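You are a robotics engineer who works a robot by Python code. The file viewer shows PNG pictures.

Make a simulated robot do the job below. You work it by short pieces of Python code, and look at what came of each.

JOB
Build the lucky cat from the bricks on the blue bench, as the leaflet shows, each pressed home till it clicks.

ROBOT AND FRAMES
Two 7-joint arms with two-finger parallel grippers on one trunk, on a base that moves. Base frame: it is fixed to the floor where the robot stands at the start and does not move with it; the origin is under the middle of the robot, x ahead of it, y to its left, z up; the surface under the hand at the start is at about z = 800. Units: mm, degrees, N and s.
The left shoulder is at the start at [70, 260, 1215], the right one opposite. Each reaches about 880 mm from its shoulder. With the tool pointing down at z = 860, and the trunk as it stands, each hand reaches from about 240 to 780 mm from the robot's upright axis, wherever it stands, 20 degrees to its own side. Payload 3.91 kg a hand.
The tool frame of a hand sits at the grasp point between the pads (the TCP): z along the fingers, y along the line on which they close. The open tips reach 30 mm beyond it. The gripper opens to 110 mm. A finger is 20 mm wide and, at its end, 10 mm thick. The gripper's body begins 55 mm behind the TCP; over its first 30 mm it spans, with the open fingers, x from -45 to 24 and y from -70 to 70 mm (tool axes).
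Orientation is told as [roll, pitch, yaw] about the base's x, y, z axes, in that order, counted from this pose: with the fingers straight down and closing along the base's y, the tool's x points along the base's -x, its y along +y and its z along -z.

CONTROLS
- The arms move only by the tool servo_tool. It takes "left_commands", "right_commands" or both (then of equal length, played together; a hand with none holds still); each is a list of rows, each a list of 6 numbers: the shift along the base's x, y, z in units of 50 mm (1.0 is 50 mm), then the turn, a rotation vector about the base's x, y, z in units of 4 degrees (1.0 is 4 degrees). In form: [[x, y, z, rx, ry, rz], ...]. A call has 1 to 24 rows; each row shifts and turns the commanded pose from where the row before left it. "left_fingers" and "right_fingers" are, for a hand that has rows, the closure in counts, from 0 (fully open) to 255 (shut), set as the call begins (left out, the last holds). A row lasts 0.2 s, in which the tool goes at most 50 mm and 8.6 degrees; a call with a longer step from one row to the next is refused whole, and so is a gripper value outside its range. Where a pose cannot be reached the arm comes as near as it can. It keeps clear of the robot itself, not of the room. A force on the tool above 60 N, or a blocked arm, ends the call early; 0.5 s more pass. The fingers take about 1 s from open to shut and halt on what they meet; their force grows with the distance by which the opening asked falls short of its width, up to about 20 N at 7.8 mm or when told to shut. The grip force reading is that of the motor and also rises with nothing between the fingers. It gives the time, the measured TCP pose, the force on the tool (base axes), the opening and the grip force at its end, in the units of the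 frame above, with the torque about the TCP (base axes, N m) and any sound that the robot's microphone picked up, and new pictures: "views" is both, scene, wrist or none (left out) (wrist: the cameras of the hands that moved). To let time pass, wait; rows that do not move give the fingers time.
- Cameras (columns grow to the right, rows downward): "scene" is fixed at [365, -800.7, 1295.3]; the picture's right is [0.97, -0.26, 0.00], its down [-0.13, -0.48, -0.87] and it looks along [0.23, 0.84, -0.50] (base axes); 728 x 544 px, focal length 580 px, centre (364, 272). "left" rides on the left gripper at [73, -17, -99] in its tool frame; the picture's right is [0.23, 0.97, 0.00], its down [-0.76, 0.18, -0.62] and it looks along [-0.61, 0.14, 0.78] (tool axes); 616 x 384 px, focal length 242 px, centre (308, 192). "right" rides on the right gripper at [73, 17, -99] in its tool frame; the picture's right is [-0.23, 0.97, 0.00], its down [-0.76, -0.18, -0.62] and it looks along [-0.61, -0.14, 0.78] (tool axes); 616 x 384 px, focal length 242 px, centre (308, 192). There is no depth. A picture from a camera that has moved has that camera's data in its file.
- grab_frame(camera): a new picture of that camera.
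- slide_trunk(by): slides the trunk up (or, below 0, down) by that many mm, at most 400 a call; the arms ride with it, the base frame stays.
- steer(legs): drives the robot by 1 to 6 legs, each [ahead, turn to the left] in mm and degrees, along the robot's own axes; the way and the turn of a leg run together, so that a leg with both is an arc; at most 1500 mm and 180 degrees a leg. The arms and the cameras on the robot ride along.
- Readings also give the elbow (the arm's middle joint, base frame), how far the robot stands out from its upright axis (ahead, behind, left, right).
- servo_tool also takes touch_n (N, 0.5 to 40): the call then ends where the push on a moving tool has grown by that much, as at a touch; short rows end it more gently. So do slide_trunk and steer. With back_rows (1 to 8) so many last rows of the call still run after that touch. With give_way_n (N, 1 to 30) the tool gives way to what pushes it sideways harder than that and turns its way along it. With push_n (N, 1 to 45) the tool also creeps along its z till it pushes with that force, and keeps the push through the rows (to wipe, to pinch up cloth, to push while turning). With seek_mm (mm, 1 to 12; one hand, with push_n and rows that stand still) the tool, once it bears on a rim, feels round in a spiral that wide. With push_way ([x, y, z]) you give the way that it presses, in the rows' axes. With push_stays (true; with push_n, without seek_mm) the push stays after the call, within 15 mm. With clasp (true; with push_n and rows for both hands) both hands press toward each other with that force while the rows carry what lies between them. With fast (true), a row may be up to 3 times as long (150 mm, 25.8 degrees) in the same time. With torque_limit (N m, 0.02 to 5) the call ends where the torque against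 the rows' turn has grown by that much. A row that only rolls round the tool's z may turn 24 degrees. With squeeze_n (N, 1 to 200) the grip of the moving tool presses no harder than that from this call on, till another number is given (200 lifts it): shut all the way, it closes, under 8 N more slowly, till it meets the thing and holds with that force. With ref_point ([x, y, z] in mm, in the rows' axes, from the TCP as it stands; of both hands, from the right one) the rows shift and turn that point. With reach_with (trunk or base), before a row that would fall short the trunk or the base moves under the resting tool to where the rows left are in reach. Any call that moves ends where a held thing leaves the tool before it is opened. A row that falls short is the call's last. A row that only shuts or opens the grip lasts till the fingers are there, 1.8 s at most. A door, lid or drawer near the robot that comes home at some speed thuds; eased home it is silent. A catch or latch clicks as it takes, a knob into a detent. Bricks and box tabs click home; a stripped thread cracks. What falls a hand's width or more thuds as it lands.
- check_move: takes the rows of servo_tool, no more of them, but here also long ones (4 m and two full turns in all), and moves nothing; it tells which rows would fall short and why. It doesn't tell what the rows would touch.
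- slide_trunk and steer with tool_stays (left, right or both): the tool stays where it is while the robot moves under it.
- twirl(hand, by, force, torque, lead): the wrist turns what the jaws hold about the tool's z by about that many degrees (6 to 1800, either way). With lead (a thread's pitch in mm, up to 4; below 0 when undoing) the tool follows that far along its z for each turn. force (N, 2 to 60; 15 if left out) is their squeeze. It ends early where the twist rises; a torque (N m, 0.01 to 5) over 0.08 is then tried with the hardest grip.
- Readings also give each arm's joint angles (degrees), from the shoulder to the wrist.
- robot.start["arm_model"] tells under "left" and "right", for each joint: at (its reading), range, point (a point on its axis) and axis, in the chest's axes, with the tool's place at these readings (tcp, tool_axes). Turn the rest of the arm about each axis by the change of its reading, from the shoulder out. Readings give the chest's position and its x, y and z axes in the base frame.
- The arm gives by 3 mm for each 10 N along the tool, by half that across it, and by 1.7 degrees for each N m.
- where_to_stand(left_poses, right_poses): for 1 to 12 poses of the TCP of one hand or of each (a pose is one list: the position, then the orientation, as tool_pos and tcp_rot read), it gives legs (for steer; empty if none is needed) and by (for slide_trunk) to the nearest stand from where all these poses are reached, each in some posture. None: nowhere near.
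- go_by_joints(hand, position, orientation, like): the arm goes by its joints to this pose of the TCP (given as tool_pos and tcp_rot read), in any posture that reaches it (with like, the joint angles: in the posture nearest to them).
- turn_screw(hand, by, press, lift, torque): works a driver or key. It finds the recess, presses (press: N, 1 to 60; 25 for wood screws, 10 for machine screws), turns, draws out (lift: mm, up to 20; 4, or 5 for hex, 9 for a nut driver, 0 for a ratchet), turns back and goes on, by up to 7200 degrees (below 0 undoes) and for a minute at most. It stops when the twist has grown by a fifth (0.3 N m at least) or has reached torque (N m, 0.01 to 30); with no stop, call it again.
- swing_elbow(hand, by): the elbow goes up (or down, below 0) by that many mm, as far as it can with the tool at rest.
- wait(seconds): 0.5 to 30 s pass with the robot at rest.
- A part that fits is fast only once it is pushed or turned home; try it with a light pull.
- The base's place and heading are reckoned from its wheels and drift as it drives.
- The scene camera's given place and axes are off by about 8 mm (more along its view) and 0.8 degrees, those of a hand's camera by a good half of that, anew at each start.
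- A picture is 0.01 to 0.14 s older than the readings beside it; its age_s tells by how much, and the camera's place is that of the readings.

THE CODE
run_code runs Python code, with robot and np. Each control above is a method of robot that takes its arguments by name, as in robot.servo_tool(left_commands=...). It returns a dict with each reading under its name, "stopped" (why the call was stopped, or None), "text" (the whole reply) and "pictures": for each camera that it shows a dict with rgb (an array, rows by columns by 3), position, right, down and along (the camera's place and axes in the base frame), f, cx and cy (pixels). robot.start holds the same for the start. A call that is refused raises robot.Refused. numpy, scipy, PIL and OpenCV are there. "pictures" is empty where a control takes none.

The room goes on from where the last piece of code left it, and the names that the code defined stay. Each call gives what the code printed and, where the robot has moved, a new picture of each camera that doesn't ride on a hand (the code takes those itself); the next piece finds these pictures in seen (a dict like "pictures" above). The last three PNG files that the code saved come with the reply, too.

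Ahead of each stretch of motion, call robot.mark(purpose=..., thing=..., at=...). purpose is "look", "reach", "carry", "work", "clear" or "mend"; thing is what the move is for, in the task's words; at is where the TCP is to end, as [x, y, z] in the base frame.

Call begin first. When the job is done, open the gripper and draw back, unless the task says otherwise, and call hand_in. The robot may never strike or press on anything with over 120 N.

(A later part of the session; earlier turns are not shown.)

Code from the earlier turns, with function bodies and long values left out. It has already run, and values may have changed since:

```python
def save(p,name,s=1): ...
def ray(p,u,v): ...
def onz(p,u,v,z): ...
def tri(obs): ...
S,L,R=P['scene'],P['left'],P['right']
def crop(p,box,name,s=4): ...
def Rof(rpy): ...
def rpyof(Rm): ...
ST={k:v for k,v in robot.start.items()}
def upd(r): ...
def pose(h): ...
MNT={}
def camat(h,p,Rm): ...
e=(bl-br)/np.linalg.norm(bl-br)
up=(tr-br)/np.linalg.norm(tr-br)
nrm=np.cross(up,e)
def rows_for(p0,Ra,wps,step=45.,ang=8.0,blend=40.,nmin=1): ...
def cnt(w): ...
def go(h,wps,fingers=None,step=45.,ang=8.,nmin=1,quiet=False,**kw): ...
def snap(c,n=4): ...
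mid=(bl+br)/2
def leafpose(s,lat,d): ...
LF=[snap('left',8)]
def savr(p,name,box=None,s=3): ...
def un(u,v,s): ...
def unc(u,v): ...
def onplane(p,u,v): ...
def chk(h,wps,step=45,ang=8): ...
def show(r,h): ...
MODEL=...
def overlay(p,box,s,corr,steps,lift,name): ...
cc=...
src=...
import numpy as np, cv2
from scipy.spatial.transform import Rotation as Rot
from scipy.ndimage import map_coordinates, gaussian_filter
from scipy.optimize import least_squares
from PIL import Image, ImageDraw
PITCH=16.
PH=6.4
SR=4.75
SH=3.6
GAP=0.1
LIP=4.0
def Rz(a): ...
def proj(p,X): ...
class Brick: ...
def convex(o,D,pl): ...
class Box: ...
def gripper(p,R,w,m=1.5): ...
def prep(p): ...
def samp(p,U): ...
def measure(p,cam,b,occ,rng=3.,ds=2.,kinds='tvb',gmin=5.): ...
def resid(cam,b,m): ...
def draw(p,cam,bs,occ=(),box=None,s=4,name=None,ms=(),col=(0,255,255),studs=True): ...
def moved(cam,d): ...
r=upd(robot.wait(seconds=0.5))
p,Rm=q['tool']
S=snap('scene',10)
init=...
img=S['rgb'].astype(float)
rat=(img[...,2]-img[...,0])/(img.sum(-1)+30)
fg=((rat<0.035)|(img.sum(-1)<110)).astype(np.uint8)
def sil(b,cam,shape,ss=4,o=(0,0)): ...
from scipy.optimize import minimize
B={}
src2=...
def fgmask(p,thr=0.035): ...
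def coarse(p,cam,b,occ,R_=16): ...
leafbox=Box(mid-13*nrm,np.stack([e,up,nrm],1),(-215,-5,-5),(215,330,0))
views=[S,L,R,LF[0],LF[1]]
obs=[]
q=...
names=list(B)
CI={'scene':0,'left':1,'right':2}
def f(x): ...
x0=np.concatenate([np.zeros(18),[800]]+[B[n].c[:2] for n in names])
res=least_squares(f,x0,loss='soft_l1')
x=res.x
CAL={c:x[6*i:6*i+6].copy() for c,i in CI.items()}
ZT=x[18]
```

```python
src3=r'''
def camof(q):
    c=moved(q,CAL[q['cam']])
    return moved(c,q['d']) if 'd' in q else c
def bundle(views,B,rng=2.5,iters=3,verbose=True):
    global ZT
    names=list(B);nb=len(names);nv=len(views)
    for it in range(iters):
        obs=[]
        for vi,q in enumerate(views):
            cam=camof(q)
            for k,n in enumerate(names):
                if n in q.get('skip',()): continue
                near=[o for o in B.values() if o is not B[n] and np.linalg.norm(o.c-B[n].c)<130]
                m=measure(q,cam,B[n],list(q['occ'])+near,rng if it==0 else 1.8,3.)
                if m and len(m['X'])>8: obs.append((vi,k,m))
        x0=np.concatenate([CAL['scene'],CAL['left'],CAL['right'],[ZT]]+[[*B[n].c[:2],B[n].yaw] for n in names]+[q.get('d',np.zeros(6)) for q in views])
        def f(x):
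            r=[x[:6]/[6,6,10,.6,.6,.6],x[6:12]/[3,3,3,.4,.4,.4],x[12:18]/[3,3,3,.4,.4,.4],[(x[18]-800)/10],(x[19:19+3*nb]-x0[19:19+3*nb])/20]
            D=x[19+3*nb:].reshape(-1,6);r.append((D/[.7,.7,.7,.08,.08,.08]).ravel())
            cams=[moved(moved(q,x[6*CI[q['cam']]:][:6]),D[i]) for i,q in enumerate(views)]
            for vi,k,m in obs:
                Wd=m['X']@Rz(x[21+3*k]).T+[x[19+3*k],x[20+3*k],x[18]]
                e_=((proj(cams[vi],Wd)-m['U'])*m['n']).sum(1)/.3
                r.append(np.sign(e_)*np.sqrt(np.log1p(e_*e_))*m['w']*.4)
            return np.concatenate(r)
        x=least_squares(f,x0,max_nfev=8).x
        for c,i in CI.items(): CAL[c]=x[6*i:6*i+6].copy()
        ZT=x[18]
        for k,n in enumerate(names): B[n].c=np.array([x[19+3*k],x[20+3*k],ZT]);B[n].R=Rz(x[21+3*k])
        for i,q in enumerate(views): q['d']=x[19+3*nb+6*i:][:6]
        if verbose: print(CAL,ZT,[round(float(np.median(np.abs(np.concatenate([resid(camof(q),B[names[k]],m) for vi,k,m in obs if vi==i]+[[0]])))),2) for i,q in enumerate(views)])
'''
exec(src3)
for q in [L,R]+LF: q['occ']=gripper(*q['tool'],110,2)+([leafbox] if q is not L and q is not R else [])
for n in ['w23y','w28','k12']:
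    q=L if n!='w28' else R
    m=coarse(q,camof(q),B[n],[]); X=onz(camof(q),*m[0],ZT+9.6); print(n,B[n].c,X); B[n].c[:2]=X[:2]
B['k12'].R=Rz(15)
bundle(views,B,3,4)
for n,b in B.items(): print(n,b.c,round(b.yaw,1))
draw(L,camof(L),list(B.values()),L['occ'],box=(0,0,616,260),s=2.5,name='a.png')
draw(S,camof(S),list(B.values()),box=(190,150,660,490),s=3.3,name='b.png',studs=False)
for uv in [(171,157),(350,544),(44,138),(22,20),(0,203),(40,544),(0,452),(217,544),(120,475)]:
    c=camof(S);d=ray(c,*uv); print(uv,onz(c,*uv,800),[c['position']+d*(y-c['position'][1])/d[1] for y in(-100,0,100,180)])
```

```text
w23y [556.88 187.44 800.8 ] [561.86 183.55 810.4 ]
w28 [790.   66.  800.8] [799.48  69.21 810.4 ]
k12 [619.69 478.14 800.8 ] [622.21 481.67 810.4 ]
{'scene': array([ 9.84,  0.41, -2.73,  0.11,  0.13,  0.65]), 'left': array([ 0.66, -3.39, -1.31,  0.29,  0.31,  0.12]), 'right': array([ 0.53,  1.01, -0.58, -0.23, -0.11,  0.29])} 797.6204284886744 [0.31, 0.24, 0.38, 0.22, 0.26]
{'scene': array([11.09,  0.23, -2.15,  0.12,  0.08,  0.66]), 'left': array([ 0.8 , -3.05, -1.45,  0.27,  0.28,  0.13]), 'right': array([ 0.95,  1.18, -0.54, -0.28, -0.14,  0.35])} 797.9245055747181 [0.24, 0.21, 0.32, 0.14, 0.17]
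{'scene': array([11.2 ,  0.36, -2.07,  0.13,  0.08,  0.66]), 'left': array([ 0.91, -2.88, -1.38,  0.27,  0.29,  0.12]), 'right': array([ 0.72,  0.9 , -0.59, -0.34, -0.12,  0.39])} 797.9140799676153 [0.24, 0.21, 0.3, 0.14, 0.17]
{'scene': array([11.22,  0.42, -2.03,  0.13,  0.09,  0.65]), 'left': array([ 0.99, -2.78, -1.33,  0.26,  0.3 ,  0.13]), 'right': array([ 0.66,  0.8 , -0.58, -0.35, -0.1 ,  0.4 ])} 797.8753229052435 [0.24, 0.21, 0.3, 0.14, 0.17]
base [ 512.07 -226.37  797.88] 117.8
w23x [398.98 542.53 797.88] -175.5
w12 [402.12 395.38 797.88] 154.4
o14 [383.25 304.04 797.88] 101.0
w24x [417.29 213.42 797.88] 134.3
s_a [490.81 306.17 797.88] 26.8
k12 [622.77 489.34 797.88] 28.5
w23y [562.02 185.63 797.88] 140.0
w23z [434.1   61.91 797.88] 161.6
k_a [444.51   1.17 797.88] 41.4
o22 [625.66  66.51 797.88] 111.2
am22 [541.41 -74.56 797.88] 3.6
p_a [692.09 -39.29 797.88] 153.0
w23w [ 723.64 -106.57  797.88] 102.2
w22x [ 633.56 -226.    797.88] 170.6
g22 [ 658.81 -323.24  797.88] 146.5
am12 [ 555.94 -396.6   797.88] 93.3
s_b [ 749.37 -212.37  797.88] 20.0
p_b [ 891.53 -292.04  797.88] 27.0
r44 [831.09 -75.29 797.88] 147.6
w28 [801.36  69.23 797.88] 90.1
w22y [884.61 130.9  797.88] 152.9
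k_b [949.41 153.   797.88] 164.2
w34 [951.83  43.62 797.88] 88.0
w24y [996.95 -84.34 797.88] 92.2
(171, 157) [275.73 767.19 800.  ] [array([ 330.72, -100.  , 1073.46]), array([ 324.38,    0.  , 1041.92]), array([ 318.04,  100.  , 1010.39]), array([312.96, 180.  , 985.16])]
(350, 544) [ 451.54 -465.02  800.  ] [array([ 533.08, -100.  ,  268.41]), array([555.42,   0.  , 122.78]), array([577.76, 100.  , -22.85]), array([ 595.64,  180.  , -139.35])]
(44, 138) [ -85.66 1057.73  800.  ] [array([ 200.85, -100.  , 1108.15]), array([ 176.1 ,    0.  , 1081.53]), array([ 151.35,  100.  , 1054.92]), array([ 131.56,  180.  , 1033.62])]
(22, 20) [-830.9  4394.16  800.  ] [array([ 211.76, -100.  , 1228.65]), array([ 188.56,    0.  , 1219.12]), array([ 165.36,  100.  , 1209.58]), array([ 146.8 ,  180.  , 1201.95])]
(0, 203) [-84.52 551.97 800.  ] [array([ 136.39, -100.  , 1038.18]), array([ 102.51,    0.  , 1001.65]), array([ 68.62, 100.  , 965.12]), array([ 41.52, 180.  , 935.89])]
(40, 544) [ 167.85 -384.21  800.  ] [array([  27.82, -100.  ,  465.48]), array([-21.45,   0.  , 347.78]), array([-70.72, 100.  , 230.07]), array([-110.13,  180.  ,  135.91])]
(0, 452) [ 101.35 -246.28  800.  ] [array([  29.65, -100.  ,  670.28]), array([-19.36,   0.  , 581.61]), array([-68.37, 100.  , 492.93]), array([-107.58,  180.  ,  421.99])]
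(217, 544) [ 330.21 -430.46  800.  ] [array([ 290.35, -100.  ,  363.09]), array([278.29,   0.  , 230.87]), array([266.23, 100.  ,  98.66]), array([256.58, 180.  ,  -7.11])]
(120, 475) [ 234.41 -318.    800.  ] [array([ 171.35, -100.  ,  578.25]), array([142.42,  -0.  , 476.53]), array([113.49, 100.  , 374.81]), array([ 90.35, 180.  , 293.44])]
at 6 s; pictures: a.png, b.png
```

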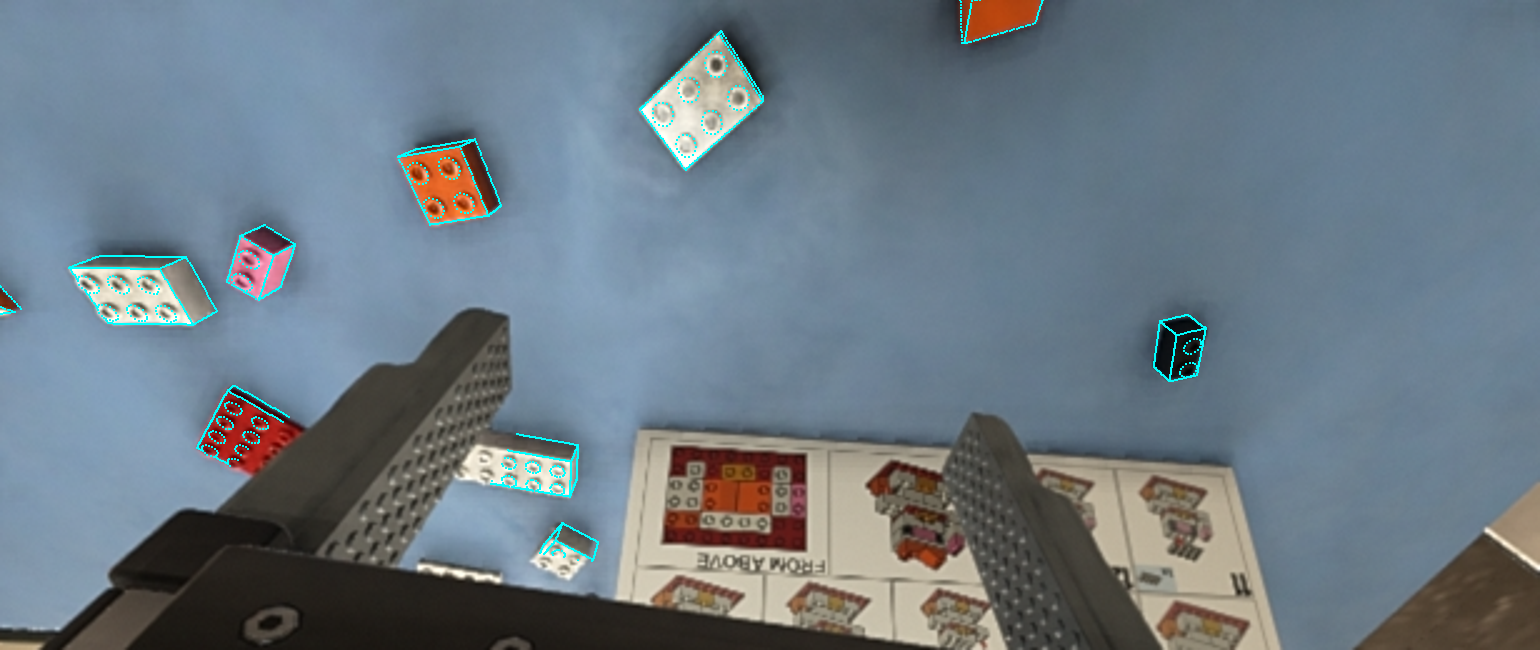

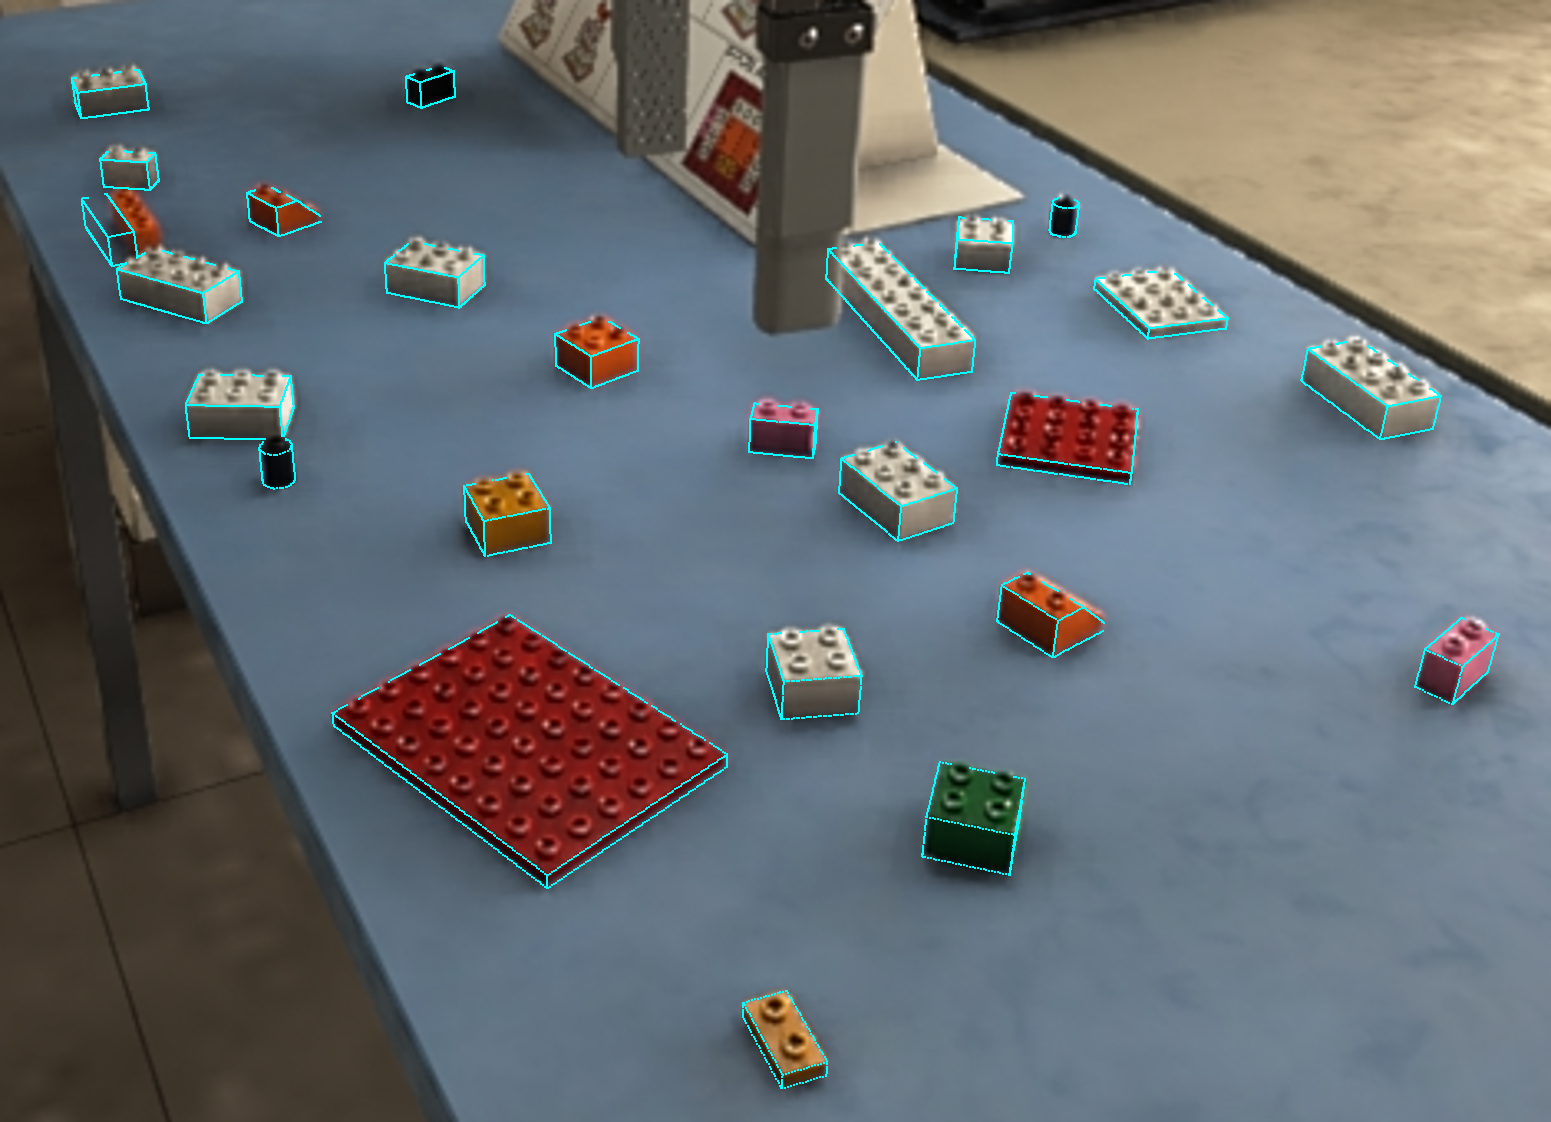

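```python
def fit1(q,b,occ,rngs=(4,2.5,1.8),kinds='tvb',cam=None):
    cam=cam or camof(q)
    for rg in rngs:
        m=measure(q,cam,b,occ,rg,1.5,kinds)
        x0=np.array([*b.c[:2],b.yaw])
        def f(x):
            e_=((proj(cam,m['X']@Rz(x[2]).T+[x[0],x[1],b.c[2]])-m['U'])*m['n']).sum(1)*m['w']
            return np.concatenate([e_,(x-x0)*.01])
        x=least_squares(f,x0,loss='cauchy',f_scale=rg/5).x; b.c[:2]=x[:2]; b.R=Rz(x[2])
    return m
B['o14'].c[0]+=16; fit1(S,B['o14'],[B['w24x']]); print(B['o14'].c,B['o14'].yaw)
src4=r'''
AM=robot.start['arm_model']
def _rot(a,t):
    K=np.array([[0,-a[2],a[1]],[a[2],0,-a[0]],[-a[1],a[0],0]]);return np.eye(3)+np.sin(t)*K+(1-np.cos(t))*K@K
ARM={h:dict(at=np.array(m['at']),rg=np.array(m['range']),pt=np.array(m['point']),ax=np.array(m['axis'])/np.linalg.norm(m['axis'],axis=1,keepdims=True),tcp=np.array(m['tcp']),Rt=np.array(m['tool_axes']).T) for h,m in AM.items()}
def fk(h,q,jac=False):
    m=ARM[h];Rm=np.eye(3);t=np.zeros(3);AX=[];PT=[]
    for i in range(7):
        AX.append(Rm@m['ax'][i]);PT.append(Rm@m['pt'][i]+t)
        Ri=_rot(m['ax'][i],np.radians(q[i]-m['at'][i]));t=t+Rm@(m['pt'][i]-Ri@m['pt'][i]);Rm=Rm@Ri
    p=Rm@m['tcp']+t;Ro=Rm@m['Rt']
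    if not jac: return p,Ro
    AX=np.array(AX);PT=np.array(PT)
    return p,Ro,np.vstack([np.cross(AX,p-PT).T,AX.T*300]),PT
def ik(h,p,Ro,q0,mar=3.,n=60):
    rg=ARM[h]['rg']+[mar,-mar];rg[3,0]=12;q=np.clip(np.array(q0,float),rg[:,0],rg[:,1])
    for it in range(n):
        a,Ra,J,PT=fk(h,q,True);E=Ro@Ra.T
        e_=np.concatenate([p-a,300*Rot.from_matrix(E).as_rotvec()]);en=np.linalg.norm(e_)
        if en<.5: break
        if en>100: e_=e_*100/en
        free=np.ones(7)
        for k in range(3):
            Jf=J*free;dq=np.degrees(Jf.T@np.linalg.solve(Jf@Jf.T+200*np.eye(6),e_))
            bad=((q+dq>rg[:,1])&(q>=rg[:,1]-1e-6))|((q+dq<rg[:,0])&(q<=rg[:,0]+1e-6))
            if not bad.any(): break
            free[bad]=0
        q=np.clip(q+dq,rg[:,0],rg[:,1])
    return q,en,PT
'''
exec(src4)
for h in('left','right'):
    p,Ro=fk(h,ST[h+'_joint angles']); print(p+ST['chest position'],rpyof(Ro),ST[h+'_tool_pos'],ST[h+'_tcp_rot'])
# reach map of the left arm, tool down, TCP 30 above the bench
for dz in(0,-120):
  print('trunk',dz)
  for x_ in range(800,50,-50):
    line='%4d '%x_
    for y_ in range(700,-450,-50):
        best=None
        for q0 in([100,25,-107,80,-80,19,0],[70,10,-70,90,-50,40,0]):
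            yaw=np.degrees(np.arctan2(y_-260,x_-70))-130
            q,en,PT=ik('left',np.array([x_,y_,828-1215-dz]),Rof([0,0,yaw]),q0,n=30)
            if en<1: best=q;break
        line+=' #' if best is not None else ' .'
    print(line)
print('      y=700 ... -400')
```

```text
[399.64 305.66 797.88] 99.38330474057814
[727.96 404.29 959.69] [  5.41 -21.6   -6.1 ] [728.1, 404.4, 960.3] [5.4, -21.7, -6.1]
[ 539.78 -343.31 1104.01] [ 0.02 -0.01  0.03] [541.5, -343.4, 1102.7] [0.0, -0.1, 0.0]
trunk 0
 800  . . . . . . . . . . . . . . . . . . . . . . .
 750  . . . . . . . . . . . . . . . . . . . . . . .
 700  . . . . . . . . . . . . . . . . . . . . . . .
 650  . . . . # # # # # # # # # # . . . . . . . . .
 600  . . # # # # # # # # # # # # # . . . . . . . .
 550  . # # # # # # # # # # # # # # # . . . . . . .
 500  # # # # # # # # # # # # # # # # # . . . . . .
 450  # # # # # # # # # # # # # # # # # . . . . . .
 400  # # # # # # # # # # # # # # # # # . . . . . .
 350  # # # # # # # # # # # # # # # # # . . . . . .
 300  # # # # # # # # # # # # # # # # # . . . . . .
 250  # # # # # # # . . . . . # # # # . . . . . . .
 200  # # # # # # . . . . . . . # . . . . . . . . .
 150  # # # # # . . . . . . . . . . . . . . . . . .
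 100  # # # # # . . . . . . . . . . . . . . . . . .
trunk -120
 800  . . . . . . . . . . . . . . . . . . . . . . .
 750  . . . . . . . . . . . . . . . . . . . . . . .
 700  . . . . . . . # # # # # . . . . . . . . . . .
 650  . . . . # # # # # # # # # # # . . . . . . . .
 600  . . # # # # # # # # # # # # # # . . . . . . .
 550  . # # # # # # # # # # # # # # # . . . . . . .
 500  # # # # # # # # # # # # # # # # # . . . . . .
 450  # # # # # # # # # # # # # # # # # . . . . . .
 400  # # # # # # # # # # # # # # # # # . . . . . .
 350  # # # . # # # # . . . # # # # # # . . . . . .
 300  # # # # # # . . . . . . . # # # # . . . . . .
 250  # # # # # . . . . . . . . . # # . . . . . . .
 200  # # # # . . . . . . . . . . . . . . . . . . .
 150  # # # # . . . . . . . . . . . . . . . . . . .
 100  # # # # . . . . . . . . . . . . . . . . . . .
      y=700 ... -400
at 6 s; pictures: none, as the robot has not moved
```

```python
import time
t0=time.time()
XS=np.arange(50,801,25);YS=np.arange(-225,826,25);ZS=np.arange(-640,-139,50)
RM=np.zeros((len(ZS),len(XS),len(YS)),bool);RQ=np.zeros(RM.shape+(7,))
from collections import deque
ARM['left']['rg'][6]=[-900,900]
def tryp(k,i,j,q0):
    q,en,PT=ik('left',np.array([XS[i],YS[j],ZS[k]],float),Rof([0,0,-130]),q0,mar=5,n=10)
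    return q if en<1 else None
k0=5;i0=18;j0=19
q,en,_=ik('left',np.array([XS[i0],YS[j0],ZS[k0]],float),Rof([0,0,-130]),[90,25,-90,80,-60,19,0],mar=5);print(q,en)
RM[k0,i0,j0]=True;RQ[k0,i0,j0]=q;dq=deque([(k0,i0,j0)]);tried=np.zeros(RM.shape,int)
while dq and time.time()-t0<100:
    k,i,j=dq.popleft()
    for a,b,c in((k+1,i,j),(k-1,i,j),(k,i+1,j),(k,i-1,j),(k,i,j+1),(k,i,j-1)):
        if 0<=a<len(ZS) and 0<=b<len(XS) and 0<=c<len(YS) and not RM[a,b,c] and tried[a,b,c]<2:
            tried[a,b,c]+=1;q=tryp(a,b,c,RQ[k,i,j])
            if q is not None: RM[a,b,c]=True;RQ[a,b,c]=q;dq.append((a,b,c))
ARM['left']['rg'][6]=[-172,172]
print(time.time()-t0,len(dq))
for k in(1,3,5,7,9):
    print('z rel',ZS[k])
    for i in range(len(XS)-1,-1,-2): print('%4d '%XS[i]+''.join('#' if RM[k,i,j] else '.' for j in range(len(YS)-1,-1,-1)))
print('y 825..-225 by 25')
```

```text
[  82.17   33.97 -103.6    98.72  -73.16   -9.1    24.19] 0.013840209872109752
48.02549982070923 0
z rel -590
 800 ...........................................
 750 ...........................................
 700 ...........................................
 650 ...........................................
 600 .................##########................
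 550 ............####################...........
 500 .........###########################.......
 450 .......##############################......
 400 .....#################################.....
 350 ....###################################....
 300 ..######################################...
 250 ..######################################...
 200 .########################################..
 150 .########################################..
 100 .###################################.####..
  50 .########################################..
z rel -490
 800 ...........................................
 750 ...........................................
 700 ...........................................
 650 .................###########...............
 600 ...........######################..........
 550 ........###########################........
 500 ......###############################......
 450 ....##################################.....
 400 ..####################################.....
 350 .######################################....
 300 ########################################...
 250 #####################################.##...
 200 ###################################.#####..
 150 #######################.########....#####..
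 100 #####################....########...#####..
  50 #####################....#########...####..
z rel -390
 800 ...........................................
 750 ...........................................
 700 ...........................................
 650 .............###################...........
 600 .........#########################.........
 550 .......#############################.......
 500 ....#################################......
 450 ...###################################.....
 400 .#####################################.....
 350 ######################################.....
 300 #####################.....###########......
 250 #################............######........
 200 ###############................#...........
 150 ##############.............................
 100 ##############.............................
  50 ##############.............................
z rel -290
 800 ...........................................
 750 ...........................................
 700 ...................########................
 650 .............####################..........
 600 .........##########################........
 550 ......###############################......
 500 ....##################################.....
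 450 ...###################################.....
 400 .#####################################.....
 350 ######.....########........###########.....
 300 #############.##..............#######......
 250 .#############..................###........
 200 #############..............................
 150 ############...............................
 100 ############...............................
  50 ############...............................
z rel -190
 800 ...........................................
 750 ...........................................
 700 .....................#####.................
 650 .............####################..........
 600 ..........#########################........
 550 .....#.##############################......
 500 ...##.################################.....
 450 .######...############################.....
 400 ############..########################.....
 350 ###############.##..........##########.....
 300 ###############................#######.....
 250 #############....................###.......
 200 ############...............................
 150 ###########................................
 100 ###########................................
  50 ###########................................
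y 825..-225 by 25
at 6 s; pictures: none, as the robot has not moved
```

```python
t0=time.time()
XS2=np.arange(-275,801,25);o_=len(XS2)-len(XS)
RM2=np.zeros((len(ZS),len(XS2),len(YS)),bool);RQ2=np.zeros(RM2.shape+(7,));RM2[:,o_:]=RM;RQ2[:,o_:]=RQ;RM,RQ,XS=RM2,RQ2,XS2
ARM['left']['rg'][6]=[-900,900]
dq=deque([(k,o_,j) for k in range(len(ZS)) for j in range(len(YS)) if RM[k,o_,j] and YS[j]>300]);tried=np.zeros(RM.shape,int);tried[:,o_:]=9
while dq and time.time()-t0<60:
    k,i,j=dq.popleft()
    for a,b,c in((k+1,i,j),(k-1,i,j),(k,i+1,j),(k,i-1,j),(k,i,j+1),(k,i,j-1)):
        if 0<=a<len(ZS) and 0<=b<len(XS) and 0<=c<len(YS) and not RM[a,b,c] and tried[a,b,c]<2 and YS[c]>300:
            tried[a,b,c]+=1;q=tryp(a,b,c,RQ[k,i,j])
            if q is not None: RM[a,b,c]=True;RQ[a,b,c]=q;dq.append((a,b,c))
ARM['left']['rg'][6]=[-172,172]
from scipy.ndimage import distance_transform_edt as edt, binary_closing
RMc=RM.copy()
RMc[:,XS[:,None].repeat(len(YS),1)*0+((XS[:,None]<230)&(YS[None,:]<290))>0]=False
MG=np.stack([(edt(np.pad(binary_closing(np.pad(m,2),np.ones((2,2)))[2:-2,2:-2]|m,1))[1:-1,1:-1]-edt(~m))*25-np.where(m,12,-12) for m in RMc])
def marg(h,st,Pw,dz):
    d=(np.atleast_2d(Pw)-[st[0],st[1],1215+dz])@Rz(st[2])
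    if h=='right': d=d*[1,-1,1]
    return map_coordinates(MG,[np.clip((d[:,2]-ZS[0])/50,0,len(ZS)-1),(d[:,0]-XS[0])/25,(d[:,1]-YS[0])/25],order=1,cval=-200)
need=[n for n in B if n not in('base','k12','g22')]
PB=np.array([B[n].c for n in need]);cM=B['base'].c
PM=np.array([cM+[dx,dy,z] for dx,dy in((-25,50),(25,-50),(20,10),(-20,-10)) for z in(40,110,190)])
out=[]
DZ=[-150,-100,-50,0,50,100,150,200]
for hx in range(60,300,20):
  for hy in range(-420,80,20):
    if (452+(276-452)*(hy+465)/1232)-hx<150: continue
    for th in range(-50,21,5):
        st=(hx,hy,th);T=np.zeros((2,len(DZ),len(need)))
        for a,h in enumerate(('left','right')):
            for b,dz in enumerate(DZ):
                m=marg(h,st,np.concatenate([PB+[0,0,32],PB+[0,0,100],PM]),dz);n_=len(need)
                T[a,b]=np.minimum(np.minimum(m[:n_],m[n_:2*n_]),m[2*n_:].min())
        out.append((T.max((0,1)).min(),st,T))
out.sort(key=lambda o:-o[0])
for o in out[:15]: print(round(o[0]),o[1])
o=out[0]
for k,n in enumerate(need): print('%5s'%n,o[2][0,:,k].round(),o[2][1,:,k].round())
print(tri([(camof(LF[1]),*un(130*4.5+1267,130*4.5+35,4.5)),(camof(S),993/2,165/2)]))
```

```text
-23 (120, -40, -50)
-25 (180, -120, -40)
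-26 (120, -20, -50)
-26 (120, -60, -45)
-28 (160, -100, -40)
-29 (140, -60, -45)
-29 (160, -80, -45)
-29 (220, -180, -35)
-30 (220, -180, -25)
-30 (140, -80, -40)
-30 (220, -200, -30)
-31 (200, -200, -35)
-31 (160, -140, -40)
-31 (140, -80, -45)
-31 (140, -100, -40)
 w23x [-70. -62. -59. -44. -22.  -3.  21.  21.] [-200. -200. -200. -200. -200. -200. -200. -200.]
  w12 [-44. -28. -28. -23. -22.  -3.  23.  70.] [-200. -200. -200. -200. -200. -200. -200. -200.]
  o14 [-89. -78. -65. -42. -22.  -3.  23.  70.] [-200. -200. -200. -200. -200. -200. -200. -200.]
 w24x [-151. -146. -135. -118.  -90.  -46.   23.   70.] [-200. -200. -200. -200. -200. -200. -200. -200.]
  s_a [-35. -34. -25. -23. -22.  -3.  23.  70.] [-200. -200. -200. -200. -200. -200. -200. -200.]
 w23y [-78. -77. -64. -43. -22.  -3.  23.  70.] [-200. -200. -200. -200. -200. -200. -200. -200.]
 w23z [-230. -230. -222. -204. -177. -132.  -42.   17.] [-200. -200. -200. -200. -200. -200. -200. -200.]
  k_a [-190. -190. -187. -172. -139.  -91.  -37.  -13.] [-200. -200. -200. -200. -200. -200. -200. -200.]
  o22 [-43. -43. -38. -23. -22.  -3.  23.  70.] [-200. -200. -200. -200. -200. -200. -200. -200.]
 am22 [-68. -67. -66. -52. -26.  -3.  23.  65.] [-200. -200. -200. -200. -200. -200. -200. -200.]
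  p_a [-23. -23. -23. -23. -22.  -3.  23.  70.] [-200. -200. -200. -200. -200. -200. -200. -200.]
 w23w [-23. -23. -23. -23. -22.  -3.  23.  70.] [-200. -200. -200. -200. -200. -200. -200. -200.]
 w22x [-23. -23. -23. -23. -22.  -3.  23.  70.] [-200. -200. -200. -200. -200. -200. -200. -200.]
 am12 [-23. -23. -23. -23. -22.  -3.  23.  27.] [-90. -90. -90. -90. -90. -90. -90. -90.]
  s_b [-23. -23. -23. -23. -22.  -3.  23.  70.] [-200. -200. -200. -200. -200. -200. -200. -200.]
  p_b [-23. -23. -23. -23. -25. -36. -57. -80.] [-200. -200. -200. -200. -200. -200. -200. -200.]
  r44 [-23. -23. -23. -23. -22.  -3.  23.  63.] [-200. -200. -200. -200. -200. -200. -200. -200.]
  w28 [-23. -23. -23. -23. -22.  -3.  23.  70.] [-200. -200. -200. -200. -200. -200. -200. -200.]
 w22y [-23. -23. -23. -23. -22.  -3.  23.  39.] [-200. -200. -200. -200. -200. -200. -200. -200.]
  k_b [-23. -23. -23. -23. -22.  -3.   6. -23.] [-200. -200. -200. -200. -200. -200. -200. -200.]
  w34 [-23. -23. -23. -23. -22.  -3.   2. -30.] [-200. -200. -200. -200. -200. -200. -200. -200.]
 w24y [-27. -23. -23. -23. -31. -39. -61. -86.] [-200. -200. -200. -200. -200. -200. -200. -200.]
(array([ 905.44,  195.34, 1062.84]), [array([-0.1,  1.8]), array([-0.3,  0.8])])
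at 6 s; pictures: none, as the robot has not moved
```

```python
import itertools
CF=[];TT=[]
for hx in range(-40,320,20):
  for hy in range(-420,160,20):
    if (452+(276-452)*(hy+465)/1232)-hx<140: continue
    for th in range(-50,31,5):
        st=(hx,hy,th)
        for dz in [-100,-50,0,50,100,150]:
            T=[]
            for h in('left','right'):
                m=marg(h,st,np.concatenate([PB+[0,0,32],PB+[0,0,100],PM]),dz);n_=len(need)
                T.append(np.minimum(np.minimum(m[:n_],m[n_:2*n_]),m[2*n_:].min()))
            CF.append(st+(dz,));TT.append(T)
TT=np.array(TT);CF=np.array(CF);print(TT.shape)
ix={n:i for i,n in enumerate(need)}
def seqs():
    for a in itertools.permutations(['w24x','w24y']):
     for c4 in itertools.combinations(['w23x','w23y','w23z','w23w'],2):
      c7=[n for n in ['w23x','w23y','w23z','w23w'] if n not in c4]
      for pk in itertools.permutations(['p_a','p_b']):
        yield [[a[0],'am22'],['w22x','w22y','o22'],list(c4),['w28'],['o14'],['r44'],['am12']+c7,['w12'],[pk[0]],[a[1]],[pk[1]],['k_a','k_b'],['w34'],['s_a','s_b']]
def plan(thr,arms=(0,1),sel=None):
    ok=(TT[:,list(arms)].max(1)>=thr)
    if sel is not None: ok=ok&sel[:,None]
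    masks=np.unique(ok@(1<<np.arange(len(need))));masks=[int(m) for m in masks]
    masks=[m for m in masks if not any(m!=o and m&o==m for o in masks)]
    res=[]
    for sq in seqs():
        bits=[sum(1<<ix[n] for n in g) for g in sq];full=sum(bits);front={0:[]}
        for d in range(10):
            nf={}
            for done,path in front.items():
                for m in masks:
                    dn=done
                    for g in bits:
                        dn|=g&m
                        if dn&g!=g: break
                    if dn!=done and dn not in nf: nf[dn]=path+[dn&~done]
            front=nf
            if full in front: res.append((d+1,[[n for g in sq for n in g if p>>ix[n]&1] for p in front[full]]));break
    res.sort(key=lambda r:r[0]);return res
for thr in(10,25):
    for arms in((0,1),(0,)):
        res=plan(thr,arms);print('thr',thr,arms,[r[0] for r in res])
        for r in res[:2]:
            for seg in r[1]:
                sc=TT[:,list(arms)].max(1)[:,[ix[n] for n in seg]].min(1);k=sc.argmax();print('    ',seg,CF[k],round(sc[k]),''.join('LR'[TT[k,:,ix[n]].argmax()] for n in seg))
            print()
```

```text
(46512, 2, 22)
thr 10 (0, 1) [3, 3, 3, 3, 3, 3, 3, 3, 3, 3, 3, 3, 3, 3, 4, 4, 4, 4, 4, 4, 4, 4, 4, 4]
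     ['w24x', 'am22', 'w22x', 'w22y', 'o22', 'w23x', 'w23y', 'w28', 'o14', 'r44', 'am12', 'w23z', 'w23w', 'w12', 'p_a'] [ 60 -40 -50 150] 11 LLLLLLLLLLLLLLL
     ['w24y', 'p_b', 'k_b'] [240  20 -45 -50] 28 LLL
     ['k_a', 'w34', 's_a', 's_b'] [160 100 -50 150] 14 LLLL

     ['w24x', 'am22', 'w22x', 'w22y', 'o22', 'w23x', 'w23y', 'w28', 'o14', 'r44', 'am12', 'w23z', 'w23w', 'w12'] [ 60 -40 -50 150] 11 LLLLLLLLLLLLLL
     ['p_b', 'w24y', 'p_a', 'k_b'] [240   0 -45  50] 20 LLLL
     ['k_a', 'w34', 's_a', 's_b'] [160 100 -50 150] 14 LLLL

thr 10 (0,) [3, 3, 3, 3, 3, 3, 3, 3, 3, 3, 3, 3, 4, 4, 4, 4, 4, 4, 5, 5, 5, 5, 5, 5]
     ['w24x', 'am22', 'w22x', 'w22y', 'o22', 'w23x', 'w23y', 'w28', 'o14', 'r44', 'am12', 'w23z', 'w23w', 'w12', 'p_a'] [ 60 -40 -50 150] 11 LLLLLLLLLLLLLLL
     ['w24y', 'p_b', 'k_b'] [240  20 -45 -50] 28 LLL
     ['k_a', 'w34', 's_a', 's_b'] [160 100 -50 150] 14 LLLL

     ['w24x', 'am22', 'w22x', 'w22y', 'o22', 'w23x', 'w23y', 'w28', 'o14', 'r44', 'am12', 'w23z', 'w23w', 'w12'] [ 60 -40 -50 150] 11 LLLLLLLLLLLLLL
     ['p_b', 'w24y', 'p_a', 'k_b'] [240   0 -45  50] 20 LLLL
     ['k_a', 'w34', 's_a', 's_b'] [160 100 -50 150] 14 LLLL

thr 25 (0, 1) [4, 4, 4, 4, 4, 4, 5, 5, 5, 5, 5, 5, 5, 5, 5, 5, 5, 5, 5, 5, 5, 5, 5, 5]
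     ['w24y'] [240  20 -40 -50] 41 L
     ['am22', 'w22x', 'w22y', 'o22', 'w23x', 'w23y', 'w28', 'o14', 'r44', 'am12', 'w23w'] [200 -60 -25 150] 48 LLLLLLLLLRL
     ['w23z', 'w12', 'p_a', 'w24x', 'p_b', 'k_a'] [ 200 -400   30  -50] 32 LLLLRL
     ['k_b', 'w34', 's_a', 's_b'] [220 -20 -40 150] 62 LLLL

     ['w24y'] [240  20 -40 -50] 41 L
     ['am22', 'w22x', 'w22y', 'o22', 'w23x', 'w23y', 'w28', 'o14', 'r44', 'am12', 'w23w'] [200 -60 -25 150] 48 LLLLLLLLLRL
     ['w23z', 'w12', 'p_b', 'w24x', 'p_a', 'k_a'] [ 200 -400   30  -50] 32 LLRLLL
     ['k_b', 'w34', 's_a', 's_b'] [220 -20 -40 150] 62 LLLL

thr 25 (0,) [5, 5, 5, 5, 5, 5, 5, 5, 5, 5, 5, 5, 6, 6, 6, 6, 6, 6, 6, 6, 6, 6, 6, 6]
     ['w24x', 'am22', 'w22x', 'w22y', 'o22', 'w23x', 'w23y', 'w28', 'o14', 'r44', 'am12', 'w23w'] [120 -80 -40 150] 38 LLLLLLLLLLLL
     ['w23z', 'w12', 'p_a'] [-40 -80 -50 150] 95 LLL
     ['w24y', 'p_b', 'k_b'] [240  20 -45 -50] 28 LLL
     ['k_a'] [   0 -380  -10  150] 126 L
     ['w34', 's_a', 's_b'] [220 -20 -40 150] 62 LLL

     ['w24x', 'am22', 'w22x', 'w22y', 'o22', 'w23x', 'w23y', 'w28', 'o14', 'r44', 'am12', 'w23w'] [120 -80 -40 150] 38 LLLLLLLLLLLL
     ['w23z', 'w12'] [ -40 -180  -35  150] 112 LL
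     ['p_b', 'w24y'] [240  20 -45 -50] 28 LL
     ['p_a', 'k_a'] [-40 -80 -50 150] 95 LL
     ['k_b', 'w34', 's_a', 's_b'] [220 -20 -40 150] 62 LLLL
at 6 s; pictures: none, as the robot has not moved
```

```python
def Ry_(y): return Rof([0,0,y])
def yawpath(p0,y0,p1,y1):
    n=int(abs(y1-y0)//90)+1
    return [(np.array(p0)+(np.array(p1)-np.array(p0))*(k+1)/n,Ry_(y0+(y1-y0)*(k+1)/n)) for k in range(n)]
for zr in(-535,-585):
  for (x_,y_) in [(200,300),(150,350),(100,400),(250,150),(200,200),(300,0),(400,0),(0,450),(-100,550)]:
    for yaw in(-60,-150,-240):
        p,Rm=pose('left')
        w0=[(np.array([480,330,1215+zr+100.]),Ry_(-60))]
        wp=w0+yawpath(w0[0][0],-60,[x_,y_,1215+zr+80],yaw)+[(np.array([x_,y_,1215.+zr]),Ry_(yaw))]
        rows=rows_for(p,Rm,wp,step=70,ang=16)
        t=robot.check_move(left_commands=rows)['text']
        print(zr,x_,y_,yaw,t[:170].replace('\n',' '))
```

```text
-535 200 300 -60 every row is in reach
-535 200 300 -150 every row is in reach
-535 200 300 -240 every row is in reach
-535 150 350 -60 every row is in reach
-535 150 350 -150 every row is in reach
-535 150 350 -240 every row is in reach
-535 100 400 -60 every row is in reach
-535 100 400 -150 every row is in reach
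-535 100 400 -240 every row is in reach
-535 250 150 -60 every row is in reach
-535 250 150 -150 every row is in reach
-535 250 150 -240 every row is in reach
-535 200 200 -60 every row is in reach
-535 200 200 -150 every row is in reach
-535 200 200 -240 every row is in reach
-535 300 0 -60 every row is in reach
-535 300 0 -150 every row is in reach
-535 300 0 -240 every row is in reach
-535 400 0 -60 every row is in reach
-535 400 0 -150 every row is in reach
-535 400 0 -240 every row is in reach
-535 0 450 -60 every row is in reach
-535 0 450 -150 every row is in reach
-535 0 450 -240 every row is in reach
-535 -100 550 -60 every row is in reach
-535 -100 550 -150 every row is in reach
-535 -100 550 -240 every row is in reach
-585 200 300 -60 every row is in reach
-585 200 300 -150 every row is in reach
-585 200 300 -240 every row is in reach
-585 150 350 -60 every row is in reach
-585 150 350 -150 every row is in reach
-585 150 350 -240 every row is in reach
-585 100 400 -60 every row is in reach
-585 100 400 -150 every row is in reach
-585 100 400 -240 every row is in reach
-585 250 150 -60 every row is in reach
-585 250 150 -150 every row is in reach
-585 250 150 -240 every row is in reach
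-585 200 200 -60 every row is in reach
-585 200 200 -150 every row is in reach
-585 200 200 -240 every row is in reach
-585 300 0 -60 every row is in reach
-585 300 0 -150 every row is in reach
-585 300 0 -240 every row is in reach
-585 400 0 -60 every row is in reach
-585 400 0 -150 every row is in reach
-585 400 0 -240 every row is in reach
-585 0 450 -60 every row is in reach
-585 0 450 -150 every row is in reach
-585 0 450 -240 every row is in reach
-585 -100 550 -60 every row is in reach
-585 -100 550 -150 every row is in reach
-585 -100 550 -240 every row is in reach
at 6 s; pictures: scene
```

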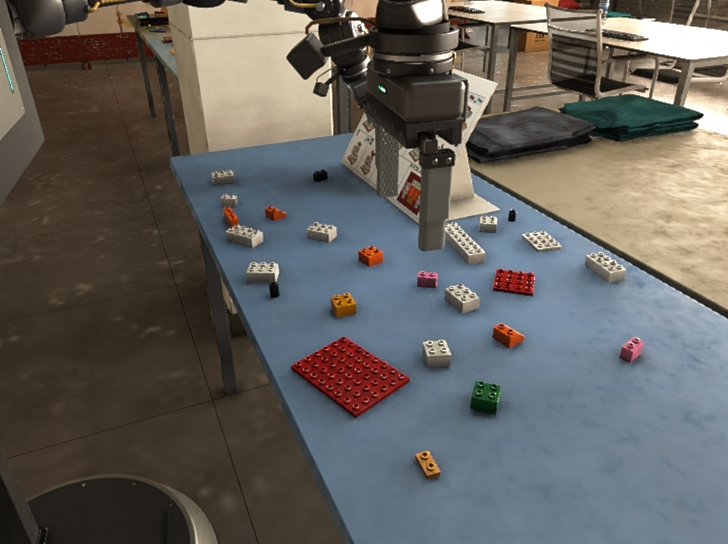

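```python
RMc=RM.copy()
RMc[:,((XS[:,None]<180)&(YS[None,:]<260))]=False
# fill the sector beside the shoulder that check_move found in reach
MG=np.stack([(edt(np.pad(binary_closing(np.pad(m,2),np.ones((2,2)))[2:-2,2:-2]|m,1))[1:-1,1:-1]-edt(~m))*25-np.where(m,12,-12) for m in RMc])
def PMof(zs): return np.array([cM+[dx,dy,z] for dx,dy in((-20,40),(20,-40),(15,8),(-15,-8)) for z in zs])
def score(st,dz,items,zs):
    Pb=np.array([B[n].c for n in items]);return marg('left',st,np.concatenate([Pb+[0,0,32],Pb+[0,0,90],PMof(zs)]),dz).min()
gA=['w24x','am22','w22x','w22y','o22','w23x','w23y','w28','o14','r44','am12','w23z','w23w','w12','p_a']
gF=['w24y','p_b','k_b'];gC=['k_a','w34','s_a','s_b']
res=[]
for th in range(-55,-14,5):
    u=Rz(th)[:2,0];v=Rz(th)[:2,1]
    for lat in range(-160,260,20):
        best={}
        for s_ in range(-60,400,20):
            xy=u*s_+v*lat
            if (452+(276-452)*(xy[1]+465)/1232)-xy[0]<130: continue
            for dz in(-100,-50,0,50,100,150,200):
                for nm,g,zs in(('A',gA,(40,110,160)),('F',gF,(125,170)),('C',gC,(125,190))):
                    sc=score((*xy,th),dz,g,zs)
                    if nm not in best or sc>best[nm][0]: best[nm]=(round(sc),s_,xy.round().tolist(),dz)
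        res.append((min(b[0] for b in best.values()),th,lat,best))
res.sort(key=lambda r:-r[0])
for r in res[:8]: print(r)
for nm in 'AFC':
    print(nm)
    for r in sorted(res,key=lambda r:-r[3][nm][0])[:8]: print('  ',r[1],r[2],r[3][nm])
```

```text
(0, -50, 100, {'A': (5, 100, [141.0, -12.0], 200), 'F': (16, 220, [218.0, -104.0], 200), 'C': (0, 80, [128.0, 3.0], 150)})
(0, -35, -20, {'A': (36, 220, [169.0, -143.0], 200), 'F': (0, 300, [234.0, -188.0], 200), 'C': (5, 260, [202.0, -166.0], 200)})
(-2, -50, 80, {'A': (16, 100, [126.0, -25.0], 200), 'F': (2, 220, [203.0, -117.0], 200), 'C': (-2, 140, [151.0, -56.0], 200)})
(-2, -40, 20, {'A': (34, 180, [151.0, -100.0], 200), 'F': (2, 280, [227.0, -165.0], 200), 'C': (-2, 220, [181.0, -126.0], 200)})
(-3, -45, 80, {'A': (2, 140, [156.0, -42.0], 200), 'F': (18, 260, [240.0, -127.0], 200), 'C': (-3, 100, [127.0, -14.0], 150)})
(-4, -55, 100, {'A': (-4, 40, [105.0, 25.0], 150), 'F': (5, 200, [197.0, -106.0], 200), 'C': (2, 100, [139.0, -25.0], 200)})
(-4, -30, -40, {'A': (37, 240, [188.0, -155.0], 200), 'F': (4, 320, [257.0, -195.0], 200), 'C': (-4, 260, [205.0, -165.0], 200)})
(-5, -40, 60, {'A': (0, 160, [161.0, -57.0], 200), 'F': (23, 280, [253.0, -134.0], 200), 'C': (-5, 140, [146.0, -44.0], 150)})
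A
   -25 -80 (38, 260, [202.0, -182.0], 200)
   -30 -40 (37, 240, [188.0, -155.0], 200)
   -40 0 (37, 200, [153.0, -129.0], 200)
   -35 -20 (36, 220, [169.0, -143.0], 200)
   -40 20 (34, 180, [151.0, -100.0], 200)
   -30 -60 (32, 260, [195.0, -182.0], 200)
   -20 -100 (32, 280, [229.0, -190.0], 200)
   -45 40 (31, 140, [127.0, -71.0], 200)
F
   -50 140 (39, 220, [249.0, -79.0], 200)
   -50 160 (39, 220, [264.0, -66.0], 200)
   -55 180 (39, 180, [251.0, -44.0], 200)
   -50 220 (36, 120, [246.0, 49.0], -50)
   -55 240 (36, 80, [242.0, 72.0], -100)
   -55 200 (34, 160, [256.0, -16.0], 150)
   -55 220 (34, 120, [249.0, 28.0], 100)
   -45 120 (33, 260, [269.0, -99.0], 200)
C
   -55 200 (36, 20, [175.0, 98.0], 150)
   -55 180 (33, 20, [159.0, 87.0], 150)
   -50 200 (32, 60, [192.0, 83.0], 150)
   -50 180 (28, 60, [176.0, 70.0], 150)
   -45 180 (28, 80, [184.0, 71.0], 150)
   -55 220 (28, 20, [192.0, 110.0], 200)
   -50 220 (27, 60, [207.0, 95.0], 200)
   -40 180 (26, 120, [208.0, 61.0], 150)
at 6 s; pictures: none, as the robot has not moved
```

```python
NOM={}
for h,sg in(('left',1),('right',-1)):
    NOM[h]=(np.array([73,-17*sg,-99.]),MNT[h][1])
def toolcam(h):
    t,A_=NOM[h];return moved(dict(position=t,right=A_[:,0],down=A_[:,1],along=A_[:,2],f=242.,cx=308.,cy=192.),CAL[h])
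def drawfing(q,w,box,s,name,cam=None):
    cam=cam or toolcam(q['cam'])
    im=Image.fromarray(q['rgb']).crop(box);im=im.resize((im.width*s,im.height*s),Image.BICUBIC);d=ImageDraw.Draw(im)
    for sg in(1,-1):
        y=sg*w/2;y2=sg*(w/2+10)
        for a,b in[((10,y,-40),(10,y,30)),((10,y,30),(-10,y,30)),((-10,y,30),(-10,y,-40)),((10,y,30),(10,y2,30)),((10,y2,30),(10,y2,0))]:
            for t in np.linspace(0,1,int(np.linalg.norm(np.subtract(a,b)))+1):
                u=(proj(cam,np.array(a)*(1-t)+np.array(b)*t)-box[:2])*s;d.ellipse([u[0]-1,u[1]-1,u[0]+1,u[1]+1],fill=(0,255,255))
    im.save(name)
drawfing(L,110,(110,110,230,235),8,'a.png');drawfing(L,110,(360,150,480,275),8,'b.png')
```

```text
at 6 s; pictures: a.png, b.png
```

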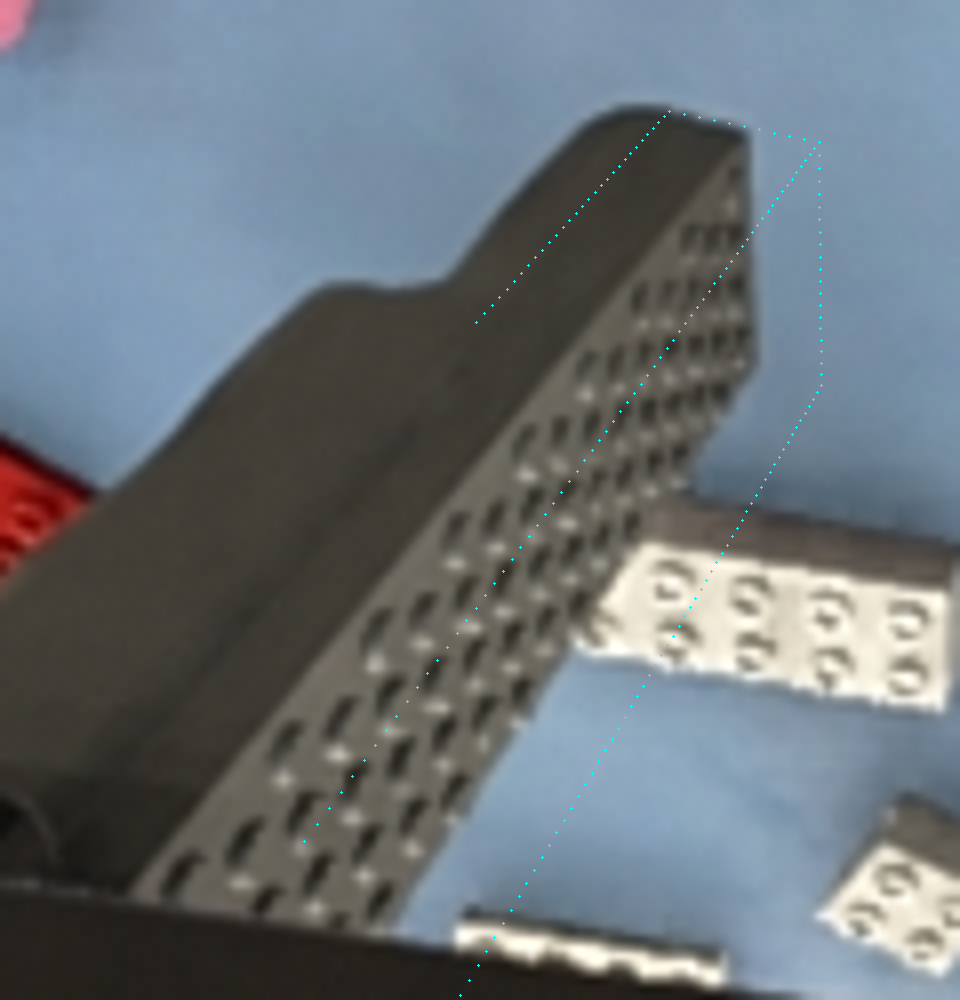

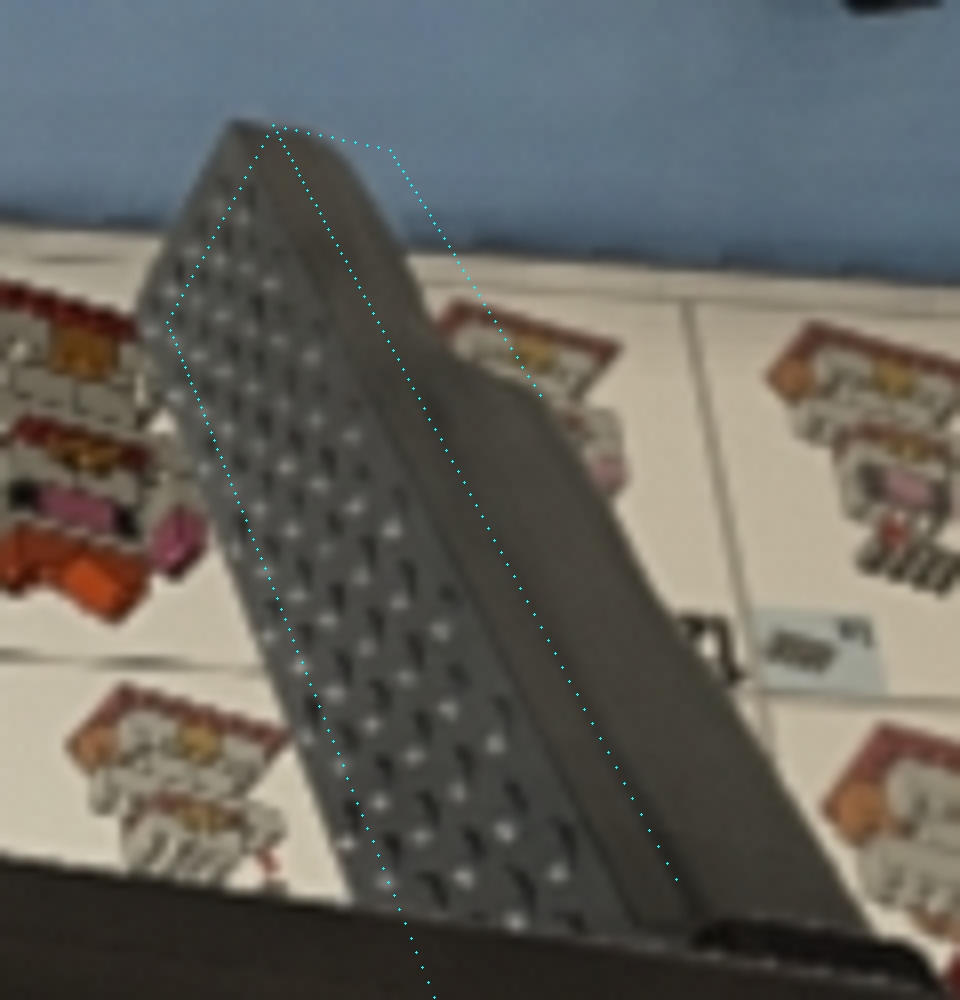

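```python
src5=r'''
class Fing(Brick):
    def __init__(s,w,zmin=-20): s.w=w;s.c=np.zeros(3);s.R=np.eye(3);s.zmin=zmin
    def segs(s,cam=None):
        E=[]
        for sg in(1,-1):
            y=sg*s.w/2
            E+=[((10,y,s.zmin),(10,y,30),'t'),((10,y,30),(-10,y,30),'t'),((-10,y,30),(-10,y,s.zmin),'t'),((10,y,30),(10,y+sg*7,30),'t')]
        return E
    def hits(s,o,X,grow=0): return np.zeros(len(X),bool)
FW=np.array([10.,30.,0.])
def fingX(X,fw): return np.stack([X[:,0]*fw[0]/10,X[:,1]+np.sign(X[:,1])*fw[2],X[:,2]+(fw[1]-30)*(X[:,2]>29.99)],1)
def toolcam(h,d=None):
    t,A_=NOM[h];return moved(dict(position=t,right=A_[:,0],down=A_[:,1],along=A_[:,2],f=242.,cx=308.,cy=192.),CAL[h] if d is None else d)
'''
exec(src5)
pts=[((10,-55,30),(110+748/8,110+130/8)),((-10,-55,30),(110+757/8,110+365/8)),((10,55,30),(360+232/8,150+119/8)),((-10,55,30),(360+135/8,150+305/8))]
d0=CAL['left'].copy()
d=least_squares(lambda d:np.concatenate([(proj(toolcam('left',d),np.array([a for a,b in pts]))-[b for a,b in pts]).ravel()/.5,(d-d0)/[3,3,3,.4,.4,.4]]),d0).x;print(d)
FOBS=[]
for q in [L]+LF:
    m=measure(q,toolcam('left',d),Fing(110.1),[],2.5,1.5,gmin=4);FOBS.append(('left',m))
def f(x):
    r=[(x[:6]-d0)/[3,3,3,.4,.4,.4],(x[6:]-[10,30,0])/[.5,.5,.3]]
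    for h,m in FOBS: r.append(((proj(toolcam(h,x[:6]),fingX(m['X'],x[6:]))-m['U'])*m['n']).sum(1)*m['w']/.3*.3)
    return np.concatenate(r)
res=least_squares(f,np.concatenate([d,FW]),loss='cauchy');print(res.x,np.median(np.abs(res.fun[9:])))
drawfing(L,110,(110,110,230,235),8,'a.png',toolcam('left',res.x[:6]));drawfing(LF[0],110,(360,150,480,275),8,'b.png',toolcam('left',res.x[:6]))
dF=res.x[:6]
```

```text
[ 4.63 -2.8   0.83 -0.04  0.36  0.18]
[ 4.85 -2.16  0.53  0.19  0.33  0.07  9.55 29.98  0.05] 0.12292506296230019
at 6 s; pictures: a.png, b.png
```

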